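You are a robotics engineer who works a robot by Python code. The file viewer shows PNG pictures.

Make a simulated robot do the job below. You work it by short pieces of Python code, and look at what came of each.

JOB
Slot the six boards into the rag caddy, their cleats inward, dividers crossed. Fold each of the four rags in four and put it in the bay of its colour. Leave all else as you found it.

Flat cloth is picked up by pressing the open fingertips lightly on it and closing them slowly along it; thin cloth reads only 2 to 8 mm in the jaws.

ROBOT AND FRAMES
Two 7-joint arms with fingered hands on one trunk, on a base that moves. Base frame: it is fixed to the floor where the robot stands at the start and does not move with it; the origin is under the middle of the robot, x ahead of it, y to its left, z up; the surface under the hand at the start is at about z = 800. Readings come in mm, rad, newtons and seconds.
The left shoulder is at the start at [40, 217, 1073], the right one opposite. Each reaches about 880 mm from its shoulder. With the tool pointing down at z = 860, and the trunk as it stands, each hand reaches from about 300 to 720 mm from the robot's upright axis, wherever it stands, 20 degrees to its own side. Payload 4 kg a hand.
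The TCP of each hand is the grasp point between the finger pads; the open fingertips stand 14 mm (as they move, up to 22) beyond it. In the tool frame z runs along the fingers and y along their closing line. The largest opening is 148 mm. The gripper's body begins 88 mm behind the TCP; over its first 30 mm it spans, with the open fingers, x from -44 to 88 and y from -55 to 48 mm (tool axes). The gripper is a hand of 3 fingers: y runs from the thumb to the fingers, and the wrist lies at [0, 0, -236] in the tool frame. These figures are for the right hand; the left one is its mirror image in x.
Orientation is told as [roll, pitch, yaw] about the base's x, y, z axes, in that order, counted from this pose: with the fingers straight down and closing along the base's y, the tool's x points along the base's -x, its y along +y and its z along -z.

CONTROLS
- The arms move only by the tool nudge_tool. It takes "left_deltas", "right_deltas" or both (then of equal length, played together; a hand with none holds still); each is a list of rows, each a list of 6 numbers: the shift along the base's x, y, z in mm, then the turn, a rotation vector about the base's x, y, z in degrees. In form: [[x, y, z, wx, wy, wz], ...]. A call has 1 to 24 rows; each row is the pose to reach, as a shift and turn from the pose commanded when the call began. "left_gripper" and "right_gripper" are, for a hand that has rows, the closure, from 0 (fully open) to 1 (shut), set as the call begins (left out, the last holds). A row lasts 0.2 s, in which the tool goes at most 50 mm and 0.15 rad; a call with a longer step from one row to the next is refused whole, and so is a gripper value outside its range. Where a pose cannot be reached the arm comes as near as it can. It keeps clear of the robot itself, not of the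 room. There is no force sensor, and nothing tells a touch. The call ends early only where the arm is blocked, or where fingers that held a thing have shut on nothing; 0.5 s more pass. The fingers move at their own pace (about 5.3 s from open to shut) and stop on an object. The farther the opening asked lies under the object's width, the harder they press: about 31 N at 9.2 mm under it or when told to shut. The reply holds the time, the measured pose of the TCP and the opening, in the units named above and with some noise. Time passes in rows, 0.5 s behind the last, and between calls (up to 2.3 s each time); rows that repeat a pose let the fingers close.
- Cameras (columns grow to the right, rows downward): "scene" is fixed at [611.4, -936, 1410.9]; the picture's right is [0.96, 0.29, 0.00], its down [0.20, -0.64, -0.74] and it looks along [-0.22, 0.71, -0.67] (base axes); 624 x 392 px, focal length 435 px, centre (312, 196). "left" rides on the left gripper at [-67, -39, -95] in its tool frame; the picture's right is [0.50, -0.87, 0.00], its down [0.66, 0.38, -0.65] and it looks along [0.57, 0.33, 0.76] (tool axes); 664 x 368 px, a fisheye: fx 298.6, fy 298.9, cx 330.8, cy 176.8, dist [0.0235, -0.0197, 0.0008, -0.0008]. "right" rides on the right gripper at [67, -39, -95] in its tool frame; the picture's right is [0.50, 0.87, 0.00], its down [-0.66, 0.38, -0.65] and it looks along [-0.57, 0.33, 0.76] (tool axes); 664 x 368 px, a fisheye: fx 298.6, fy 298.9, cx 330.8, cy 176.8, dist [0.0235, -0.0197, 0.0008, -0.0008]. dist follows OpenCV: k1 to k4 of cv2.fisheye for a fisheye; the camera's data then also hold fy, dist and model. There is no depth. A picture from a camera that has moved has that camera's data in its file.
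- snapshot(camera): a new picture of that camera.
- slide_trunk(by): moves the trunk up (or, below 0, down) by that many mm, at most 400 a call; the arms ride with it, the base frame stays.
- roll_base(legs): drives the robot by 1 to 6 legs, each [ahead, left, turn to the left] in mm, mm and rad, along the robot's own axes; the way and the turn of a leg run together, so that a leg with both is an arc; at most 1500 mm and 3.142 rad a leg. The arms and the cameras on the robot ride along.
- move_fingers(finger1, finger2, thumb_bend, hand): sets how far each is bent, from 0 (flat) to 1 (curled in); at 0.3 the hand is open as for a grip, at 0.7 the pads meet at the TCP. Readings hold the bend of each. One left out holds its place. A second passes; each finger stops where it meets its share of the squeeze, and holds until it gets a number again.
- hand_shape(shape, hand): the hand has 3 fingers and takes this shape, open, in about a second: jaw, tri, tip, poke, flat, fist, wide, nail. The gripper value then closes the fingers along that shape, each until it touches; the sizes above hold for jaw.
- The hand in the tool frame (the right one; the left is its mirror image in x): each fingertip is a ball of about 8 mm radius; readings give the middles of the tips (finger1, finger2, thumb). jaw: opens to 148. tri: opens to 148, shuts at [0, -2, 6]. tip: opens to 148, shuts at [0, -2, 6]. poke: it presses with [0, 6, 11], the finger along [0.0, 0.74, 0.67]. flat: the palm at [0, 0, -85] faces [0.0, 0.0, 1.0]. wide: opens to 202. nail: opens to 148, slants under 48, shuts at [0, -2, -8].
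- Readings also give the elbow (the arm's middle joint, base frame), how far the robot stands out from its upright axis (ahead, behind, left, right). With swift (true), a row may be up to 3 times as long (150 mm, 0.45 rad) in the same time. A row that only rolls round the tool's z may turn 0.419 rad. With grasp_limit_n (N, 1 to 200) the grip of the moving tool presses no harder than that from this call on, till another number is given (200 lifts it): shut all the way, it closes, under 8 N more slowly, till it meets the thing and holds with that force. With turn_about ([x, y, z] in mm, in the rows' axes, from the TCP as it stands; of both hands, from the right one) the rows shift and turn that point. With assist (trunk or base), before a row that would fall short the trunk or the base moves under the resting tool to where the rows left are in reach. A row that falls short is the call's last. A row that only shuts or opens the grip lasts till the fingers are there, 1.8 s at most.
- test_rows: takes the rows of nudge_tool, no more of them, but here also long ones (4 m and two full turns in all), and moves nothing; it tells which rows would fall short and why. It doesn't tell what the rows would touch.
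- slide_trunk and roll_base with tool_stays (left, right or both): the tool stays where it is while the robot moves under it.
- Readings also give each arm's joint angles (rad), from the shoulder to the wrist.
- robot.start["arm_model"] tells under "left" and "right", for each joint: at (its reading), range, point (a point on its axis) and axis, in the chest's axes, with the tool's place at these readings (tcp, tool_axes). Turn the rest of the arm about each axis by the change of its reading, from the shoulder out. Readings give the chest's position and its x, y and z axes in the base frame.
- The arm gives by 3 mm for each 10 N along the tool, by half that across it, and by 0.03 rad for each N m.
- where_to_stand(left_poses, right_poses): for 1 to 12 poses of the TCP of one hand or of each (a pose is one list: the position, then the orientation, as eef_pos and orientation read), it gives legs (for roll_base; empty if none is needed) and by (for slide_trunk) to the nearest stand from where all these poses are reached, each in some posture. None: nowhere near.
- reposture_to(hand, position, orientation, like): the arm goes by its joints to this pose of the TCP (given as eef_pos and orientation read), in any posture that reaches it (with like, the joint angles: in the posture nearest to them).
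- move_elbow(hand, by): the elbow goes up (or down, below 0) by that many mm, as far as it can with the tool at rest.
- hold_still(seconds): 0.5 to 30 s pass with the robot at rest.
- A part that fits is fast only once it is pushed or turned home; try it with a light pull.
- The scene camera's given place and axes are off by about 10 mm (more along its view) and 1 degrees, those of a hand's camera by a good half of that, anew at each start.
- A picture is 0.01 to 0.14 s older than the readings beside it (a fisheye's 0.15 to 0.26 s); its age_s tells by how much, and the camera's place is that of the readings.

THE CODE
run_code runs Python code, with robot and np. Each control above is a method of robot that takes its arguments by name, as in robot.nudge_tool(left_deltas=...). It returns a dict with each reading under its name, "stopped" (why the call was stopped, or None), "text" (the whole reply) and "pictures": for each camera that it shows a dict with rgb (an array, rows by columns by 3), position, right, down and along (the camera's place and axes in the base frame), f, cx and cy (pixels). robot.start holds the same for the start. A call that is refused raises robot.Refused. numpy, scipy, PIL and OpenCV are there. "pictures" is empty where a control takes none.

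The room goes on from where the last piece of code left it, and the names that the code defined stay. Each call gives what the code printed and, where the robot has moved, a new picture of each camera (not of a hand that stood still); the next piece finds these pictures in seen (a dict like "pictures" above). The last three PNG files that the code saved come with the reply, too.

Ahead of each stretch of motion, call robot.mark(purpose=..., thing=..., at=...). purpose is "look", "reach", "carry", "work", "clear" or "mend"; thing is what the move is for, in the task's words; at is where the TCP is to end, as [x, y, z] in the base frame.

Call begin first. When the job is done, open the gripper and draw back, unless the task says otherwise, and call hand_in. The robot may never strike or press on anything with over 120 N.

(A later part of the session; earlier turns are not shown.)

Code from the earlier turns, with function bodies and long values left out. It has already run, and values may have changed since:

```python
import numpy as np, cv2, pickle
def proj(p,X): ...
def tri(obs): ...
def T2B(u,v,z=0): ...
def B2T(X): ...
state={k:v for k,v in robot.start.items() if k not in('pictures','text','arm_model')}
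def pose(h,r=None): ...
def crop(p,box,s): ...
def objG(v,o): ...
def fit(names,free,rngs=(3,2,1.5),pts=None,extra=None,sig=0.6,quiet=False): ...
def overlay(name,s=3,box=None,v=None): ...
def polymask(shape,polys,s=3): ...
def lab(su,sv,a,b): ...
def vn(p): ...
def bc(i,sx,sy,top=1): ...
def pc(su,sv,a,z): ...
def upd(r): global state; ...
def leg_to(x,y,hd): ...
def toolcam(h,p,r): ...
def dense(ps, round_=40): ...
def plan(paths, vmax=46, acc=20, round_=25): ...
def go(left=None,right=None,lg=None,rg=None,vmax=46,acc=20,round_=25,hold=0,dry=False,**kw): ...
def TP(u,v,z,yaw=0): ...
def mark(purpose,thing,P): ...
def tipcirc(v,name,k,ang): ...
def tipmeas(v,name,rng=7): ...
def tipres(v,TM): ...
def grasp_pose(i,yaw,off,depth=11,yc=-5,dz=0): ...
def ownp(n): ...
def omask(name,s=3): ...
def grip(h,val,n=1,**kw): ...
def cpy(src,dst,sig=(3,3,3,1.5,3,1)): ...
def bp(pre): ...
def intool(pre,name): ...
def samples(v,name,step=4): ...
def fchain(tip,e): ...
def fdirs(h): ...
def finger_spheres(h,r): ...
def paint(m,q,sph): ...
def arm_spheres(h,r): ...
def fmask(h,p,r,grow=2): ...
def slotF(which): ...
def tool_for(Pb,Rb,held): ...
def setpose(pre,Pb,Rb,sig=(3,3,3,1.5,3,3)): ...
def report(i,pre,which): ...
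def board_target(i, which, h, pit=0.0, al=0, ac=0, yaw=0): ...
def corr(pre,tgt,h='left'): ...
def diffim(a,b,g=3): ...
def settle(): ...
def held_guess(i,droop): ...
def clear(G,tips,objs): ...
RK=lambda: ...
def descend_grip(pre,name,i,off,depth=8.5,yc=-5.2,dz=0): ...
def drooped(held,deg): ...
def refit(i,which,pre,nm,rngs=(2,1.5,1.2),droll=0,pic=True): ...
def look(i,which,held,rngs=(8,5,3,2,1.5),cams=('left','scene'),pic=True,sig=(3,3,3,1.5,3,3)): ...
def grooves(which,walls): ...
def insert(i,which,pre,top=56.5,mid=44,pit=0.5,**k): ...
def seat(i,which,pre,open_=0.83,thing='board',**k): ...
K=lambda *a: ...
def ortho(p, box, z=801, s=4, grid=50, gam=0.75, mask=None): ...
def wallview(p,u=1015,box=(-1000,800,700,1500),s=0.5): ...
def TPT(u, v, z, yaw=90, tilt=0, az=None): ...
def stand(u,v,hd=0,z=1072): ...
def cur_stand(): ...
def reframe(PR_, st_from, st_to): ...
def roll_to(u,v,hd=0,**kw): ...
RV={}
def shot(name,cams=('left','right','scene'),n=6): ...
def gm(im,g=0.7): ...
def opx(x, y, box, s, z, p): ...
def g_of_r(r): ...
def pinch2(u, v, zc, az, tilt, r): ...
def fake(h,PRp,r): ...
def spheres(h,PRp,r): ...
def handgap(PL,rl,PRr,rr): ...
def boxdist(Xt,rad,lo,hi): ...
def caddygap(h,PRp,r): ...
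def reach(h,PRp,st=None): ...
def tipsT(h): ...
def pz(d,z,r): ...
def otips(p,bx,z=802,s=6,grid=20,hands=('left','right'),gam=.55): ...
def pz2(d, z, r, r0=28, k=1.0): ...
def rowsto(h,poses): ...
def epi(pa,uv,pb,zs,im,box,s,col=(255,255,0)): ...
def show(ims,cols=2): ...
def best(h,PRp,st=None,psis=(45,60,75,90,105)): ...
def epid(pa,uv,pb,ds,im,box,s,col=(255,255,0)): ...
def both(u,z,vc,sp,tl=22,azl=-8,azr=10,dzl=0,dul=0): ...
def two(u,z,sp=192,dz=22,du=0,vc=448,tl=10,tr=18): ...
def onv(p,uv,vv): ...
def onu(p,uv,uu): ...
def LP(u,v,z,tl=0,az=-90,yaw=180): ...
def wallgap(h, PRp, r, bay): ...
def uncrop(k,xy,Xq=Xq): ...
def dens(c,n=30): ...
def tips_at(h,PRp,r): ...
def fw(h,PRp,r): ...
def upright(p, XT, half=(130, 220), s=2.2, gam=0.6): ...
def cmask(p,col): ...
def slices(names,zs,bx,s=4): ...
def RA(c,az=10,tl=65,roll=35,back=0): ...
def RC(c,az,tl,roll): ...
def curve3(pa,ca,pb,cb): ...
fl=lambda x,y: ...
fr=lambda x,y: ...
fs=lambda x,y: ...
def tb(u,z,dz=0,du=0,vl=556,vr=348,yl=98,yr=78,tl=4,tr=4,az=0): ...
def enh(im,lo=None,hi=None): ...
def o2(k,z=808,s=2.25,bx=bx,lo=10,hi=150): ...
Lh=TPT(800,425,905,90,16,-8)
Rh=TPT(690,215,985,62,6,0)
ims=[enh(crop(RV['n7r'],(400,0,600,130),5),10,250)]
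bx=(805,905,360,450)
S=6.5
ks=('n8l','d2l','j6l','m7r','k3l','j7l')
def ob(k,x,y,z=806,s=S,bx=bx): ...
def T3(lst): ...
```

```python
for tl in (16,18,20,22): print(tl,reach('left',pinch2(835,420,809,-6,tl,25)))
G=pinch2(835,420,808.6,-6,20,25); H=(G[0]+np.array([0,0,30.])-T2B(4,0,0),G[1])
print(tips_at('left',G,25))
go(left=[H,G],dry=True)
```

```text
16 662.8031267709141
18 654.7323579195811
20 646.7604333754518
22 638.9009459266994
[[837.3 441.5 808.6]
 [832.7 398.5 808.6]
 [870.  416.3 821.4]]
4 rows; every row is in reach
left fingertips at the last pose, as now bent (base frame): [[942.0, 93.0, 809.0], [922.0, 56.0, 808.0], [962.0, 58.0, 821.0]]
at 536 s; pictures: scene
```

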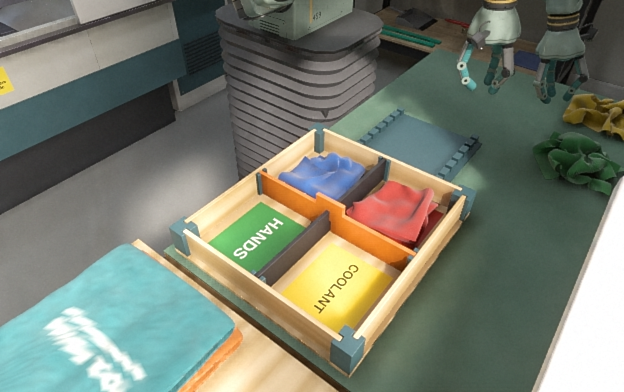

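```python
G=pinch2(835.5,420.5,808.6,-3,21.5,25); H=(G[0]+np.array([0,0,30.])-T2B(5,0,0),G[1]); print(reach('left',G))
def b_of_r(r): return 0.3+(82-r)/185
mark('reach','green rag',G[0])
upd(robot.move_fingers(finger1=b_of_r(25),finger2=b_of_r(25),thumb_bend=b_of_r(14),hand='left'))
go(left=[H,G],vmax=25,acc=8)
print(tipsT('left'),state['left_bend'])
shot('n9',('left','right'),n=5)
bx=(805,905,360,470)
show([otips(RV['n9l'],bx,808,6,20,('left',)),gm(crop(RV['n9l'],(220,60,480,260),3),.6),gm(crop(RV['n9r'],(130,130,310,290),4),.6)],2)
```

```text
641.765631609469
left rows 7 T [846.5 418.9 820. ] err [ 1.1 -1.6  1.2] [0.18, 0.12, -0.33] gap 21.1 q [1.57, -0.02, -1.77, 0.44, -1.92, 1.34, 0.05]
[[837.6 442.7 809.5]
 [835.6 397.3 809.5]
 [864.4 418.7 820.6]] [0.6, 0.61, 0.66]
at 539 s; pictures: scene, left, v182.png
```

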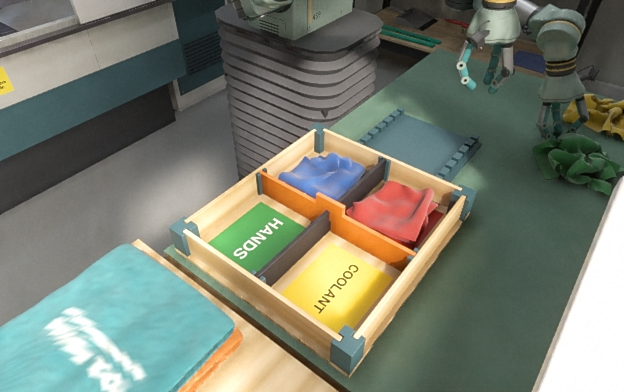

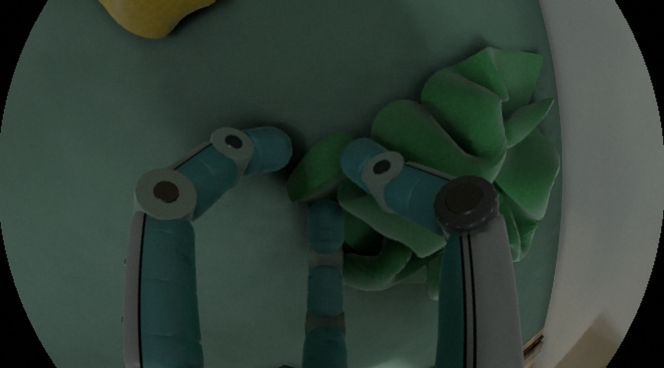

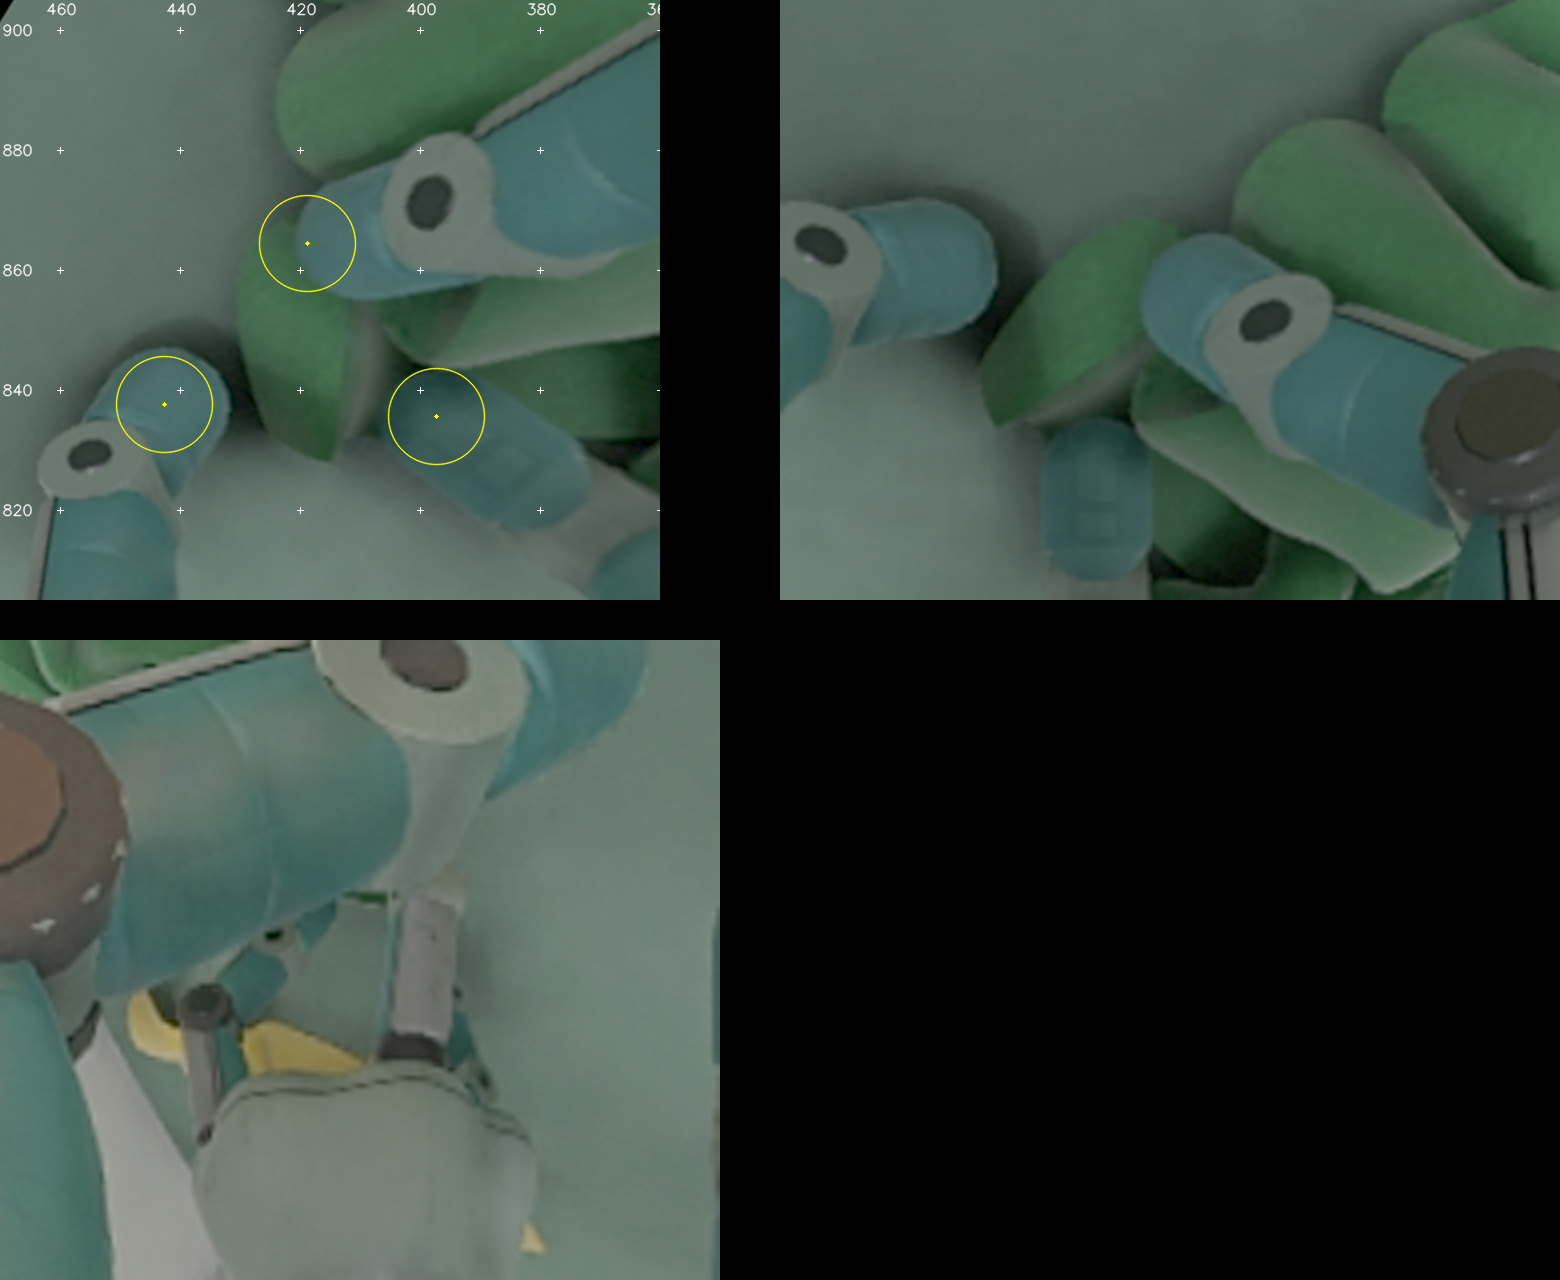

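```python
P,R=pose('left')
mark('work','green rag',P+T2B(-25,10,40))
go(left=[(P+T2B(0,1.5,-2.8),R)],vmax=8,acc=8)
upd(robot.move_fingers(finger1=0.72,finger2=0.72,thumb_bend=0.72,hand='left')); print(tipsT('left'),state['left_bend'],state['left_finger_gap'])
shot('o0',('left',),n=2)
P,R=pose('left')
go(left=[(P+T2B(-25,12,38),R)],vmax=16,acc=8)
settle(); shot('o1',n=4); print(tipsT('left'),state['left_bend'],state['left_finger_gap'])
show([gm(crop(RV[k],(220,60,500,280),3),.55) for k in('o0l','o1l')]+[gm(crop(RV['o1s'],(500,60,624,200),5),.6)],2)
```

```text
left rows 1 T [846.1 420.2 820. ] err [-0.5  0.   2.8] [-0.15, -0.05, -0.11] gap 21.1 q [1.57, -0.02, -1.77, 0.45, -1.92, 1.34, 0.06]
[[844.2 428.4 810.8]
 [838.7 401.7 809.7]
 [850.5 417.3 818.6]] [0.67, 0.64, 0.71] 0.0
left rows 4 T [819.8 433.7 853.5] err [ 1.6  4.  -4.2] [0.24, -0.3, 0.29] gap 0.0 q [1.67, 0.17, -1.81, 0.87, -1.98, 1.38, 0.29]
[[819.  444.8 844.9]
 [815.5 421.  843.8]
 [825.3 433.6 852.6]] [0.67, 0.65, 0.71] 0.0
at 543 s; pictures: scene, left, v183.png
```

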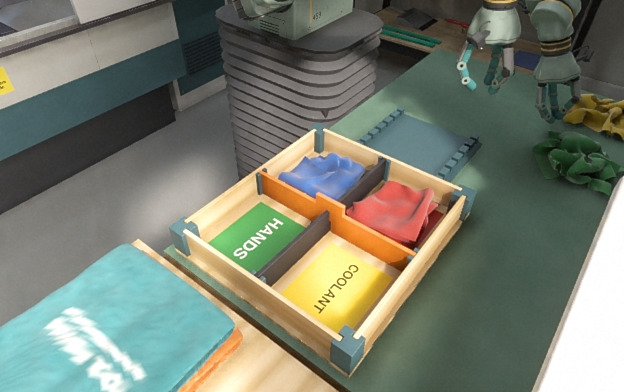

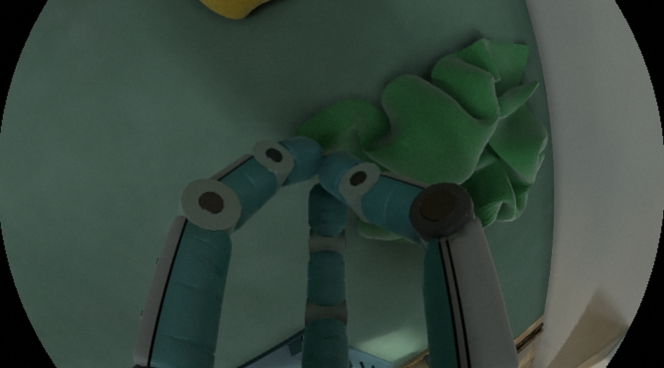

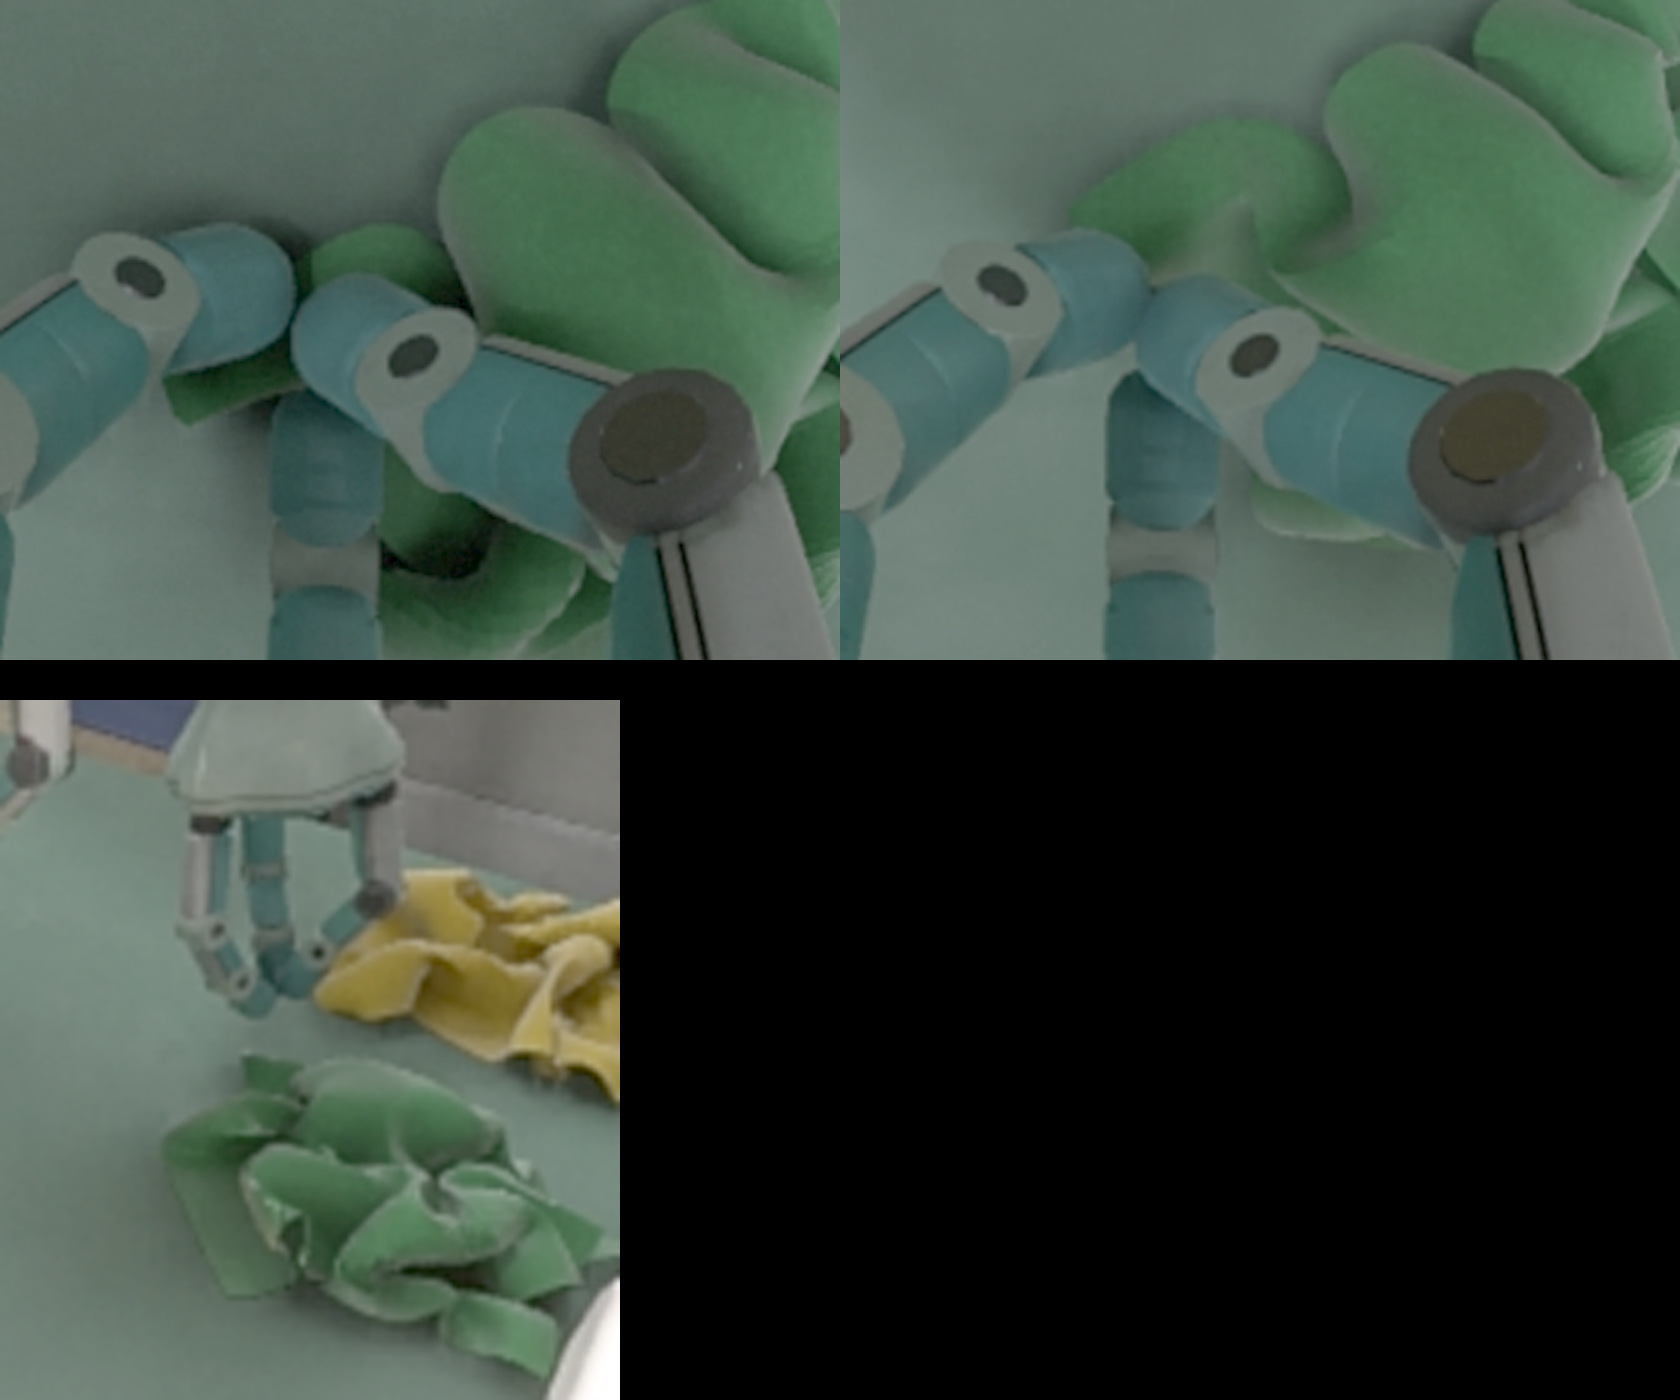

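```python
shot('o1',n=10)
bx=(805,905,360,470); S=6.5
show([o2(k,804,S,bx,10,130) for k in ('o1l','o1s','o1r')]+[o2('o0l',804,S,bx,10,130)],2)
```

```text
at 543 s; pictures: v184.png
```

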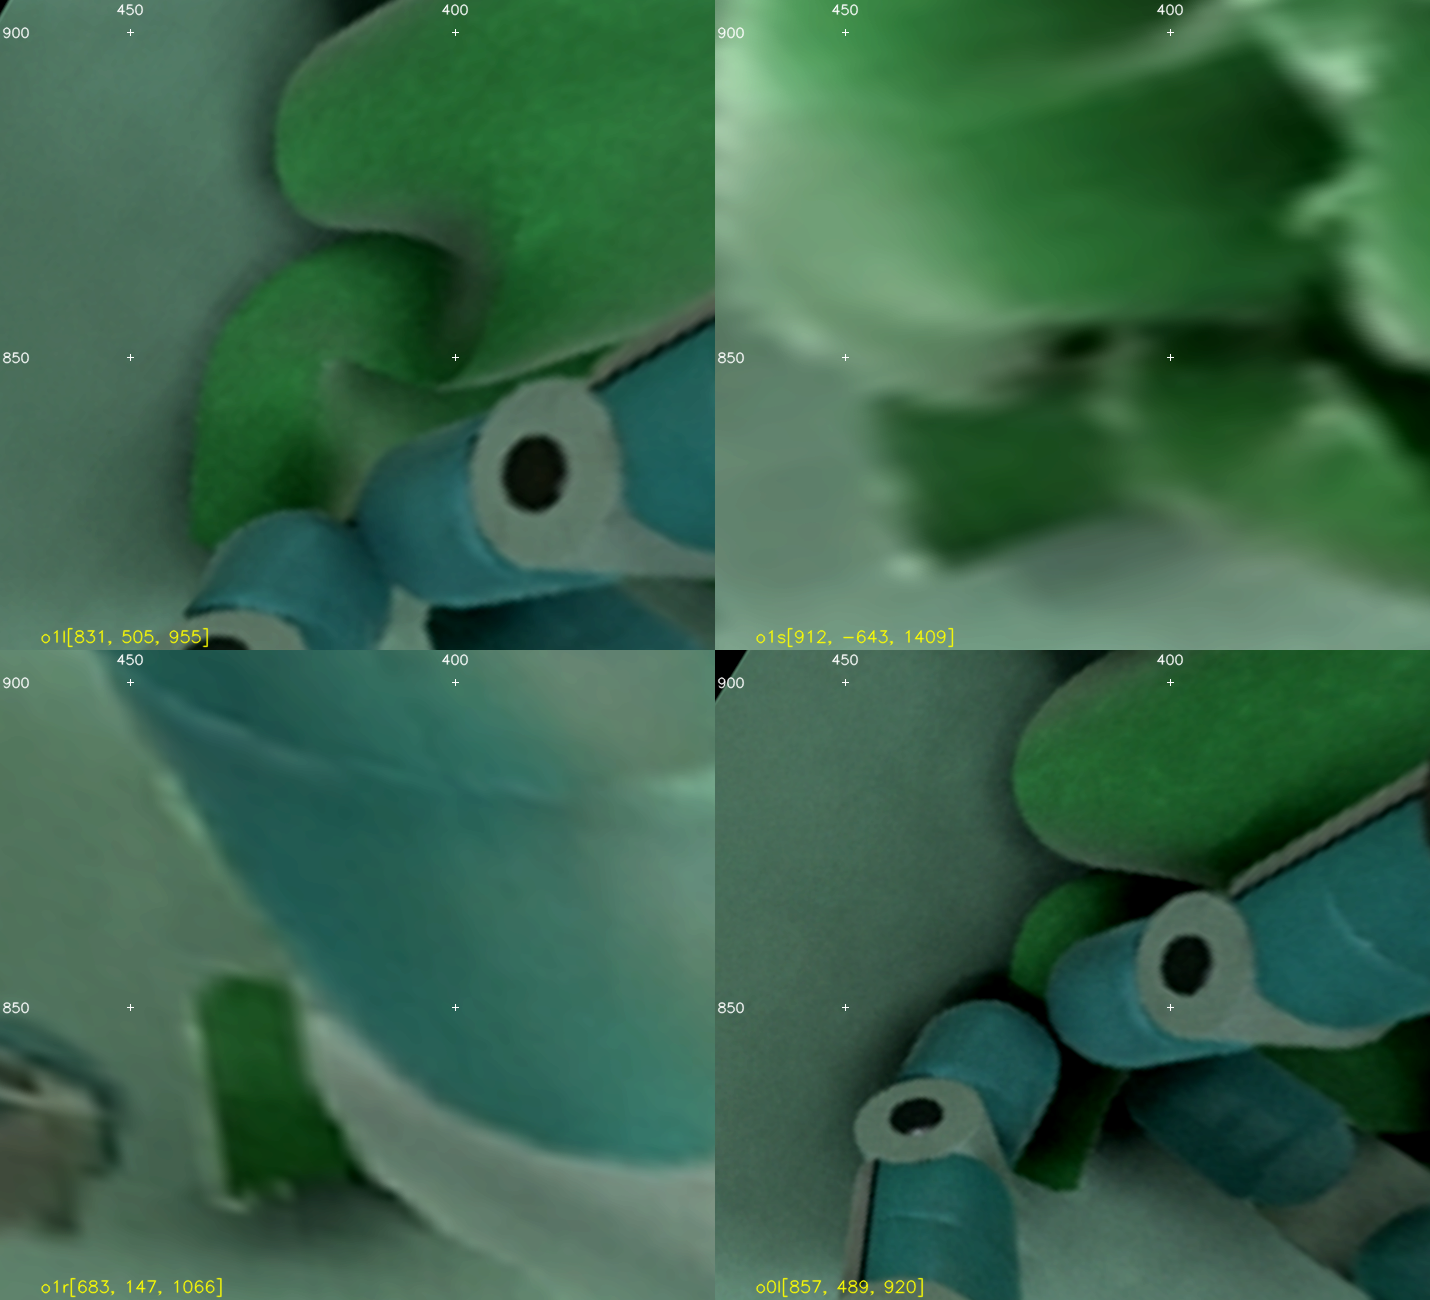

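```python
mark('mend','green rag',T2B(836,426,820))
upd(robot.move_fingers(finger1=b_of_r(25),finger2=b_of_r(25),thumb_bend=b_of_r(25),hand='left'))
shot('o2',n=10)
bx=(795,895,370,480); S=6.5
show([o2(k,804,S,bx,10,130) for k in ('o2l','o2s','o2r')]+[gm(crop(RV['o2l'],(250,60,450,220),3.5),.55)],2)
def ob(k,x,y,z=804,s=S,bx=bx):
    return (RV[k],proj(RV[k],T2B(bx[1]-y/s,bx[3]-x/s,z)[None])[0])
```

```text
at 544 s; pictures: scene, left, v185.png
```

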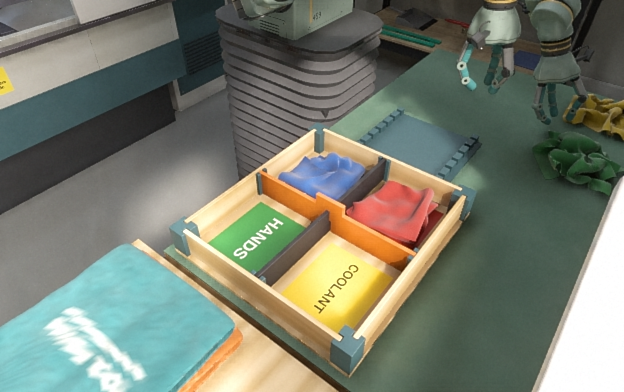

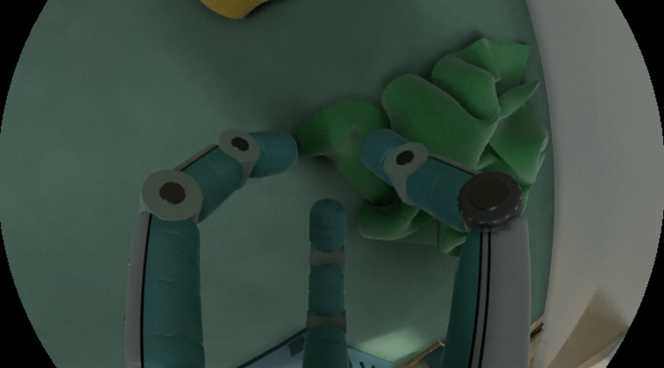

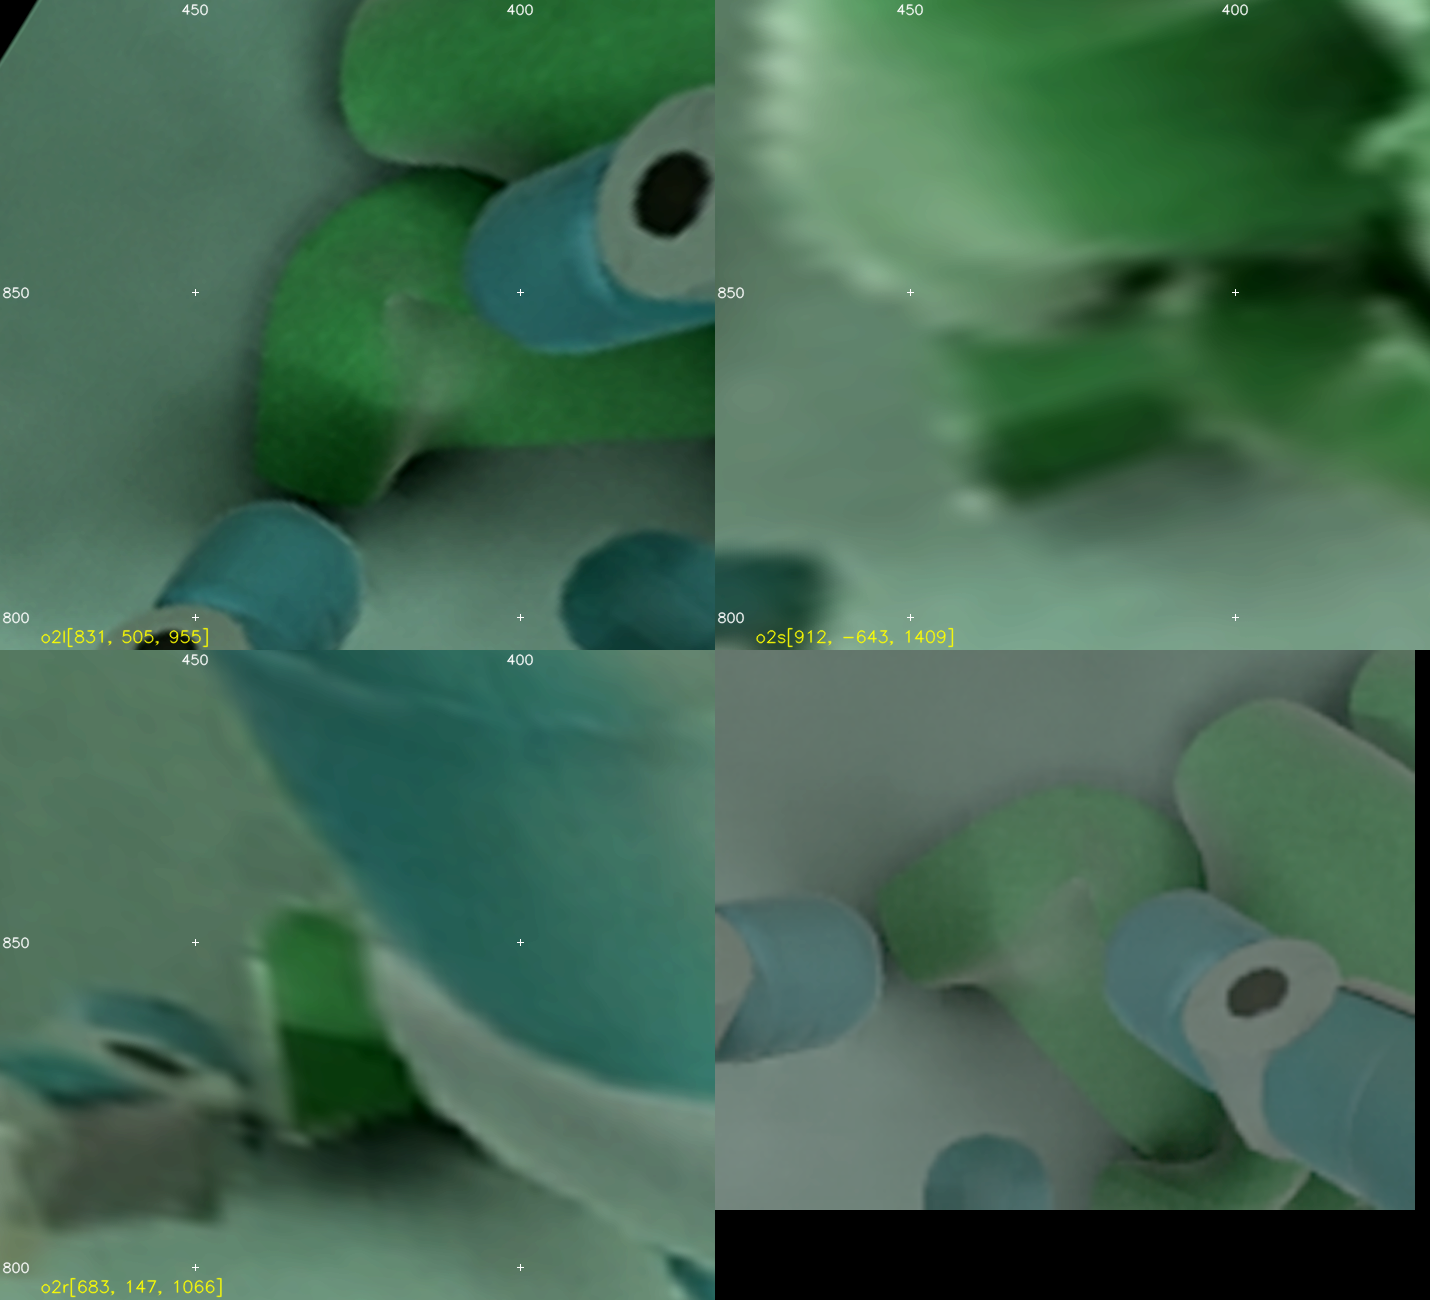

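```python
G=pinch2(830,428,809.0,-3,21.5,24); H=(G[0]+np.array([0,0,16.])-T2B(2,0,0),G[1]); print(reach('left',G))
go(left=[H,G],vmax=14,acc=7)
print(tipsT('left'),state['left_bend'])
shot('o3',('left',),n=3)
show([otips(RV['o3l'],bx,808,6,20,('left',)),gm(crop(RV['o3l'],(220,60,480,260),3),.6)],2)
```

```text
634.4691843779566
left rows 5 T [839.7 427.1 820.3] err [ 0.6 -0.7  1.3] [0.16, 0.07, -0.33] gap 30.7 q [1.58, 0.06, -1.79, 0.61, -1.95, 1.33, 0.16]
[[831.1 450.5 810. ]
 [828.8 404.9 809.5]
 [867.6 425.2 824.1]] [0.6, 0.6, 0.6]
at 545 s; pictures: scene, left, v186.png
```

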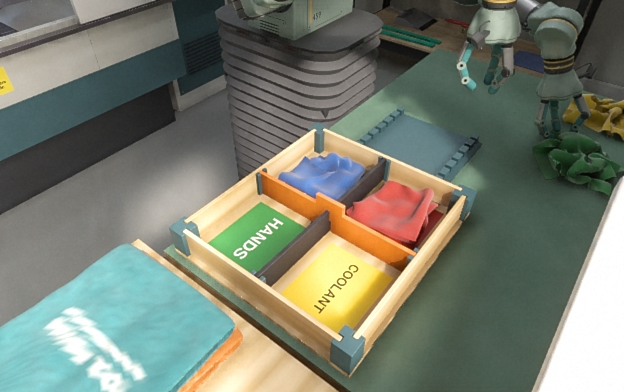

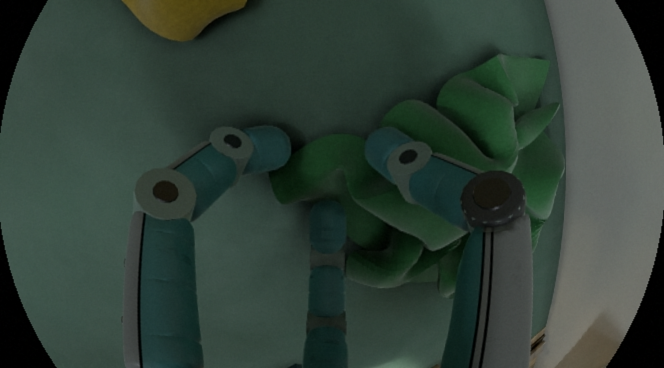

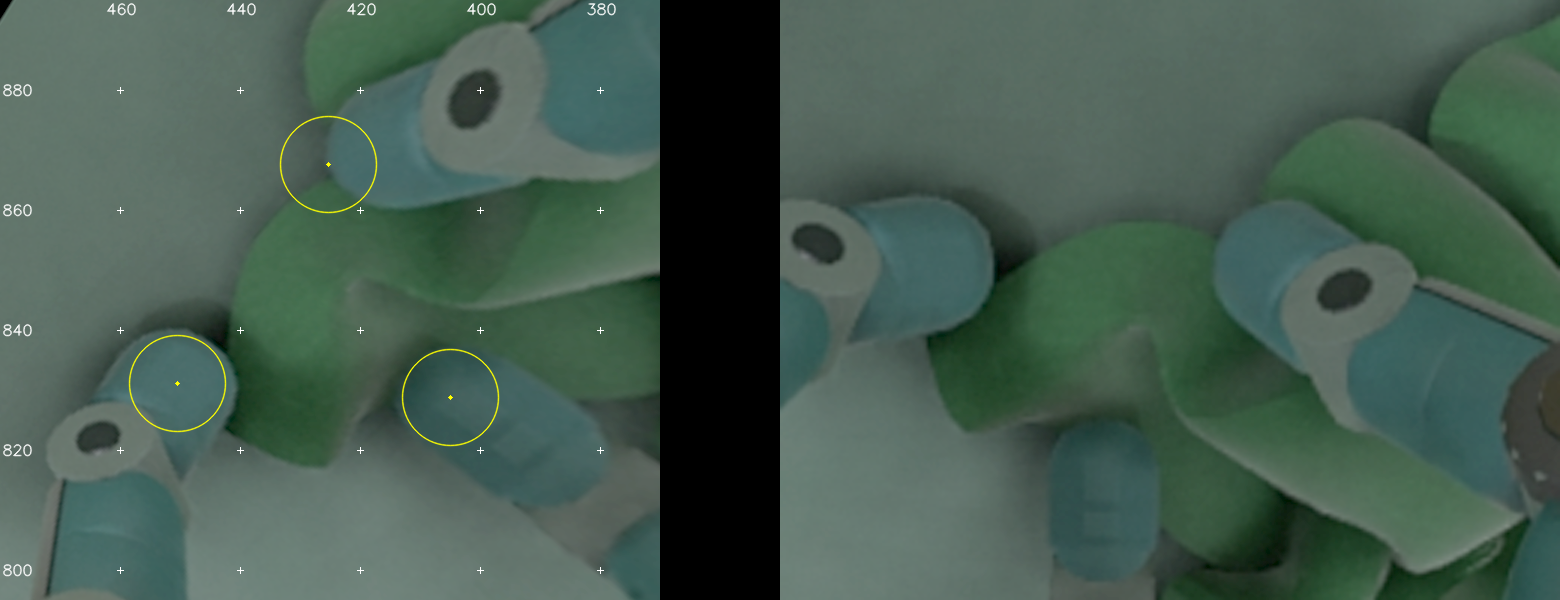

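```python
upd(robot.move_fingers(finger1=0.72,finger2=0.72,thumb_bend=0.72,hand='left')); print(tipsT('left'),state['left_bend'],state['left_finger_gap'])
shot('o4',('left',),n=3)
show([otips(RV['o4l'],bx,808,6,20,('left',)),gm(crop(RV['o4l'],(220,60,480,260),3),.6)],2)
```

```text
[[835.7 443.5 809.1]
 [837.  421.  813.4]
 [845.7 427.7 819.4]] [0.64, 0.7, 0.7] 5.5
at 546 s; pictures: scene, left, v187.png
```

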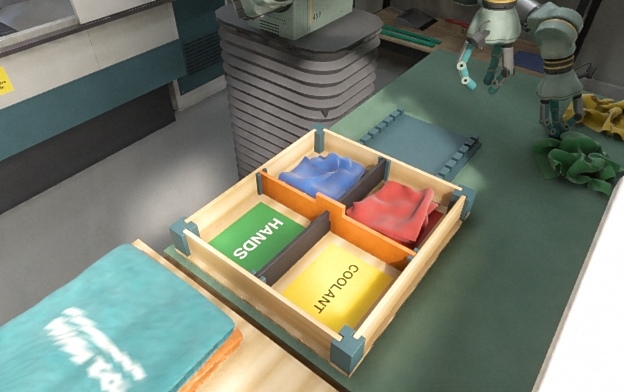

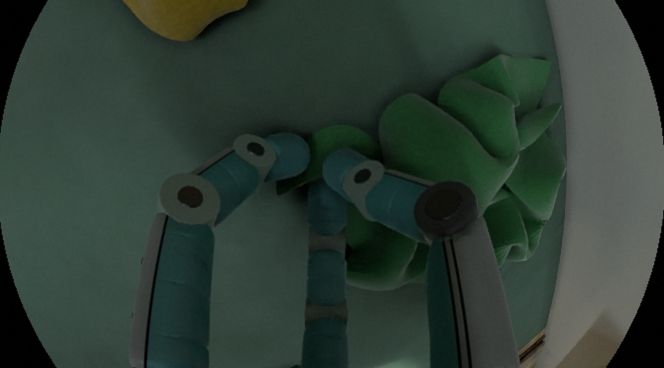

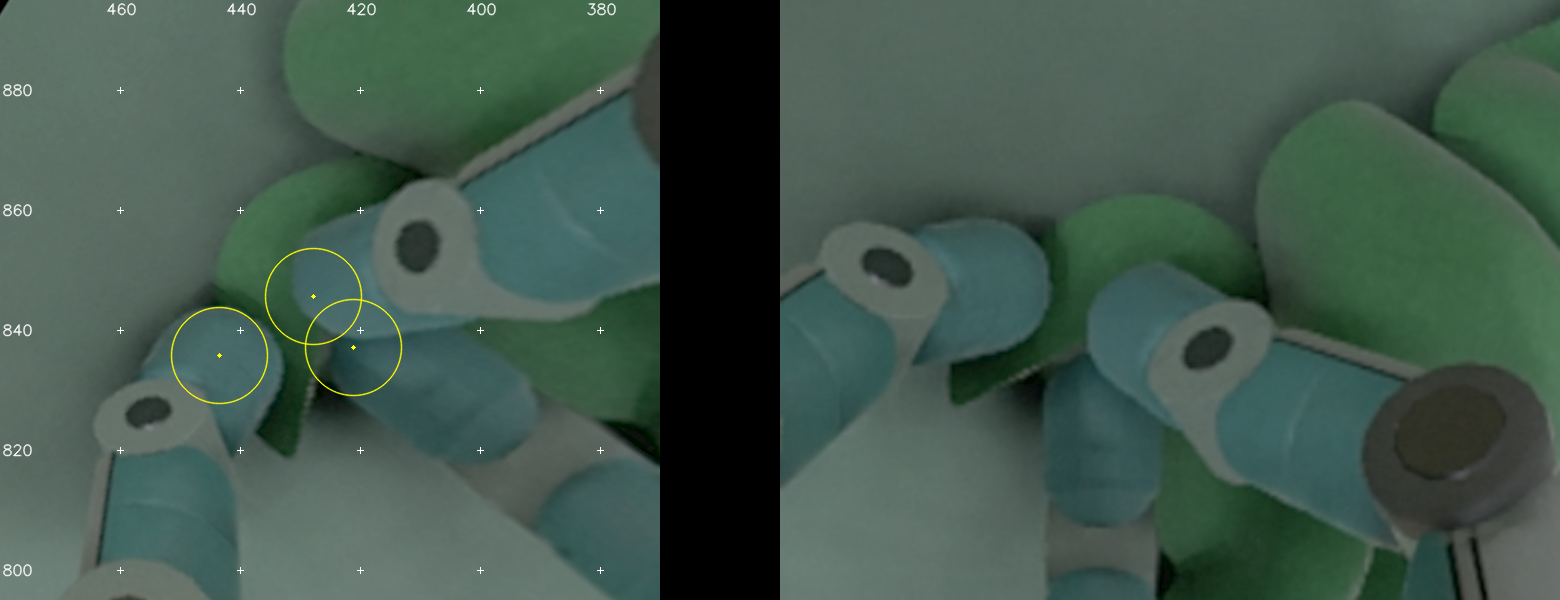

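```python
upd(robot.move_fingers(finger1=0.73,hand='left')); print(tipsT('left'),state['left_bend'],state['left_finger_gap'])
shot('o5',('left',),n=3)
show([otips(RV['o5l'],bx,808,6,20,('left',)),gm(crop(RV['o5l'],(220,60,480,260),3),.6)],2)
```

```text
[[838.8 434.6 812.9]
 [838.  418.5 812. ]
 [847.  427.3 816.9]] [0.71, 0.69, 0.69] 0.0
at 547 s; pictures: scene, left, v188.png
```

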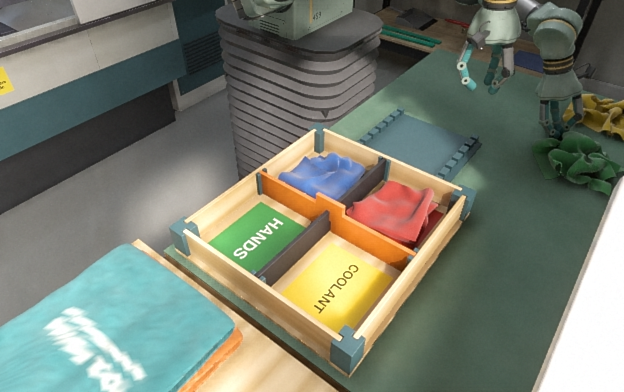

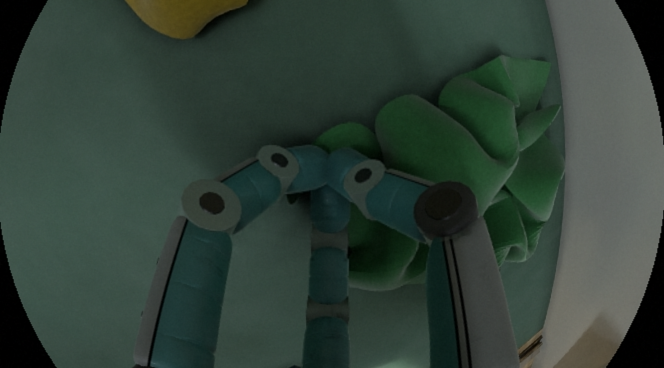

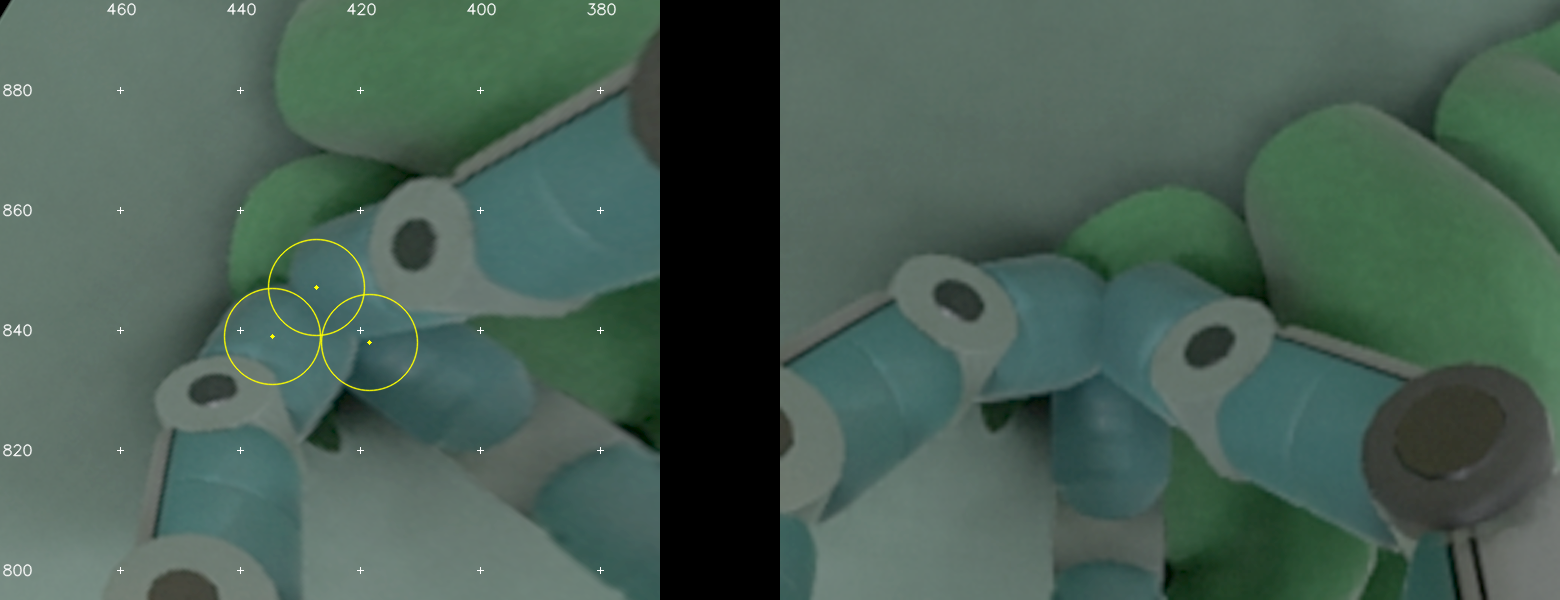

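```python
P,R=pose('left')
mark('work','green rag',P+T2B(-22,10,36))
go(left=[(P+T2B(-22,10,36),R)],vmax=14,acc=7)
settle(); shot('o6',n=4); print(tipsT('left'),state['left_bend'],state['left_finger_gap'])
show([gm(crop(RV['o6l'],(220,60,500,280),3),.55),gm(crop(RV['o6s'],(500,60,624,200),5),.6)],2)
```

```text
left rows 5 T [816.8 437.8 855. ] err [-0.2  0.4 -0.1] [0.0, -0.0, -0.0] gap 0.0 q [1.68, 0.19, -1.81, 0.91, -1.99, 1.37, 0.31]
[[816.2 444.  848.1]
 [814.9 428.6 847.1]
 [826.8 436.4 852.7]] [0.71, 0.69, 0.7] 0.0
at 550 s; pictures: scene, left, v189.png
```

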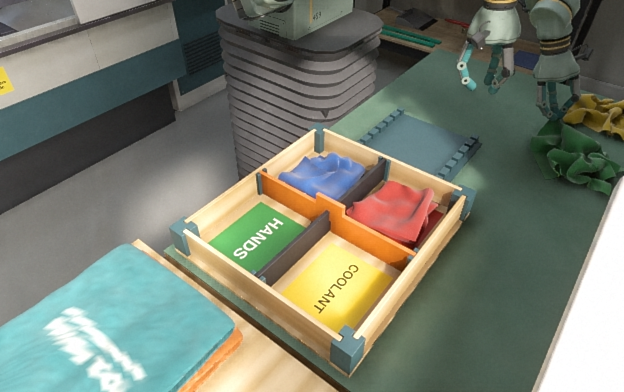

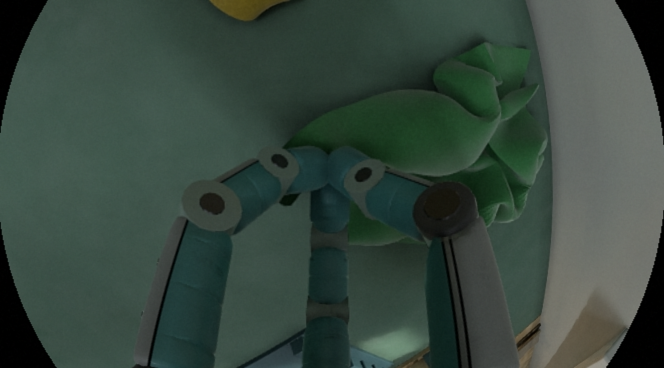

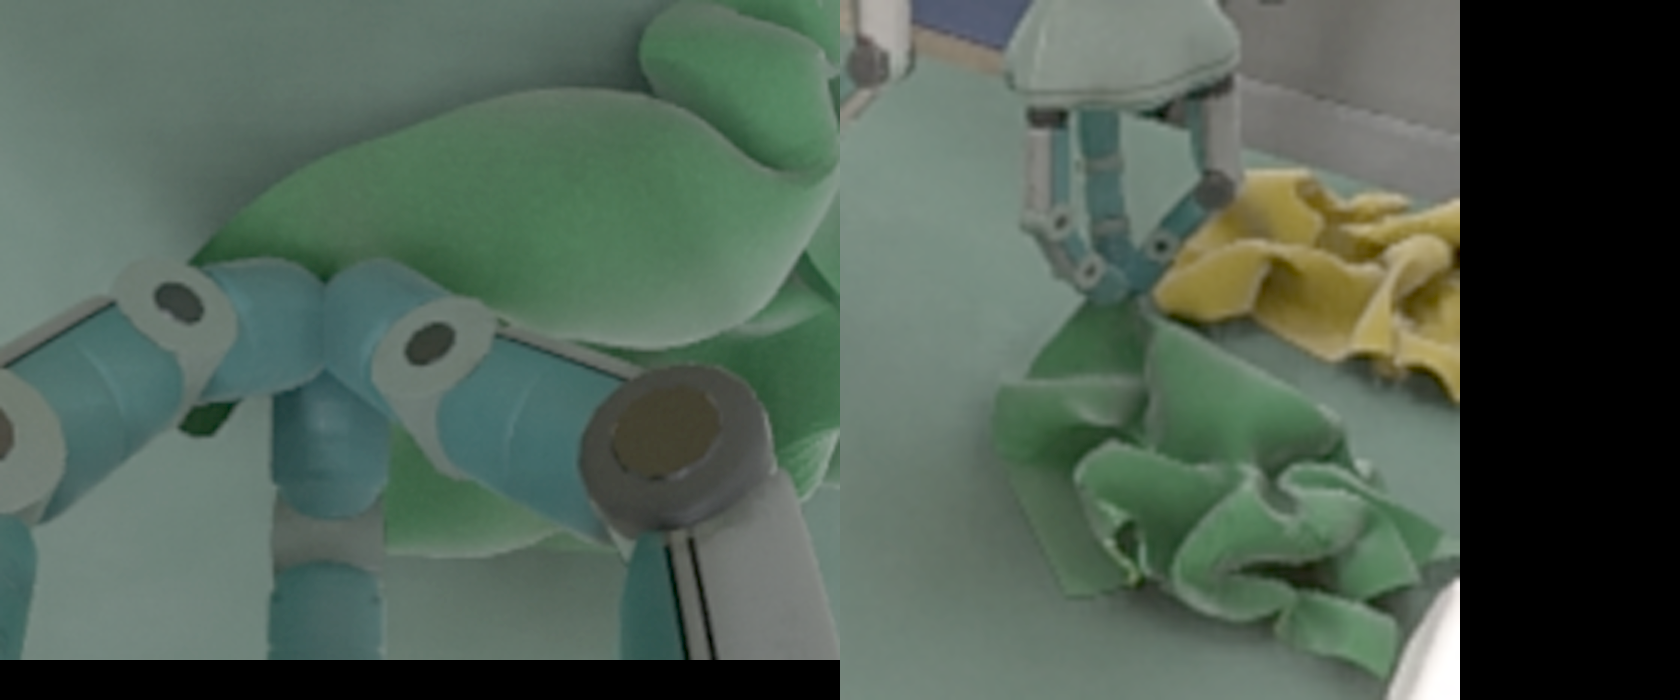

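```python
W=[TPT(720,440,860,88,12,-3),TPT(600,450,860,90,4,0)]
mark('carry','green rag',T2B(600,558,860))
go(left=W,vmax=30,acc=10)
roll_to(92,445)
settle(); shot('o7',n=6)
bx=(560,960,220,640)
show([o2('o7l',805,2.1,bx),o2('o7r',805,2.1,bx),o2('o7s',805,2.1,bx)],2); print(B2T(pose('left')[0]),B2T(pose('right')[0]))
```

```text
left rows 10 T [599.6 450.2 860.8] err [-0.3  0.3  0.8] [0.15, 0.05, -0.07] gap 0.0 q [1.81, 0.48, -1.83, 1.76, -1.95, 1.64, 0.75]
base T [ 91.7 445.4] hd -0.1 chest z 1070.0
[601.7 554.1 860.3] [689.4 318.7 985. ]
at 555 s; pictures: scene, right, left, v190.png
```

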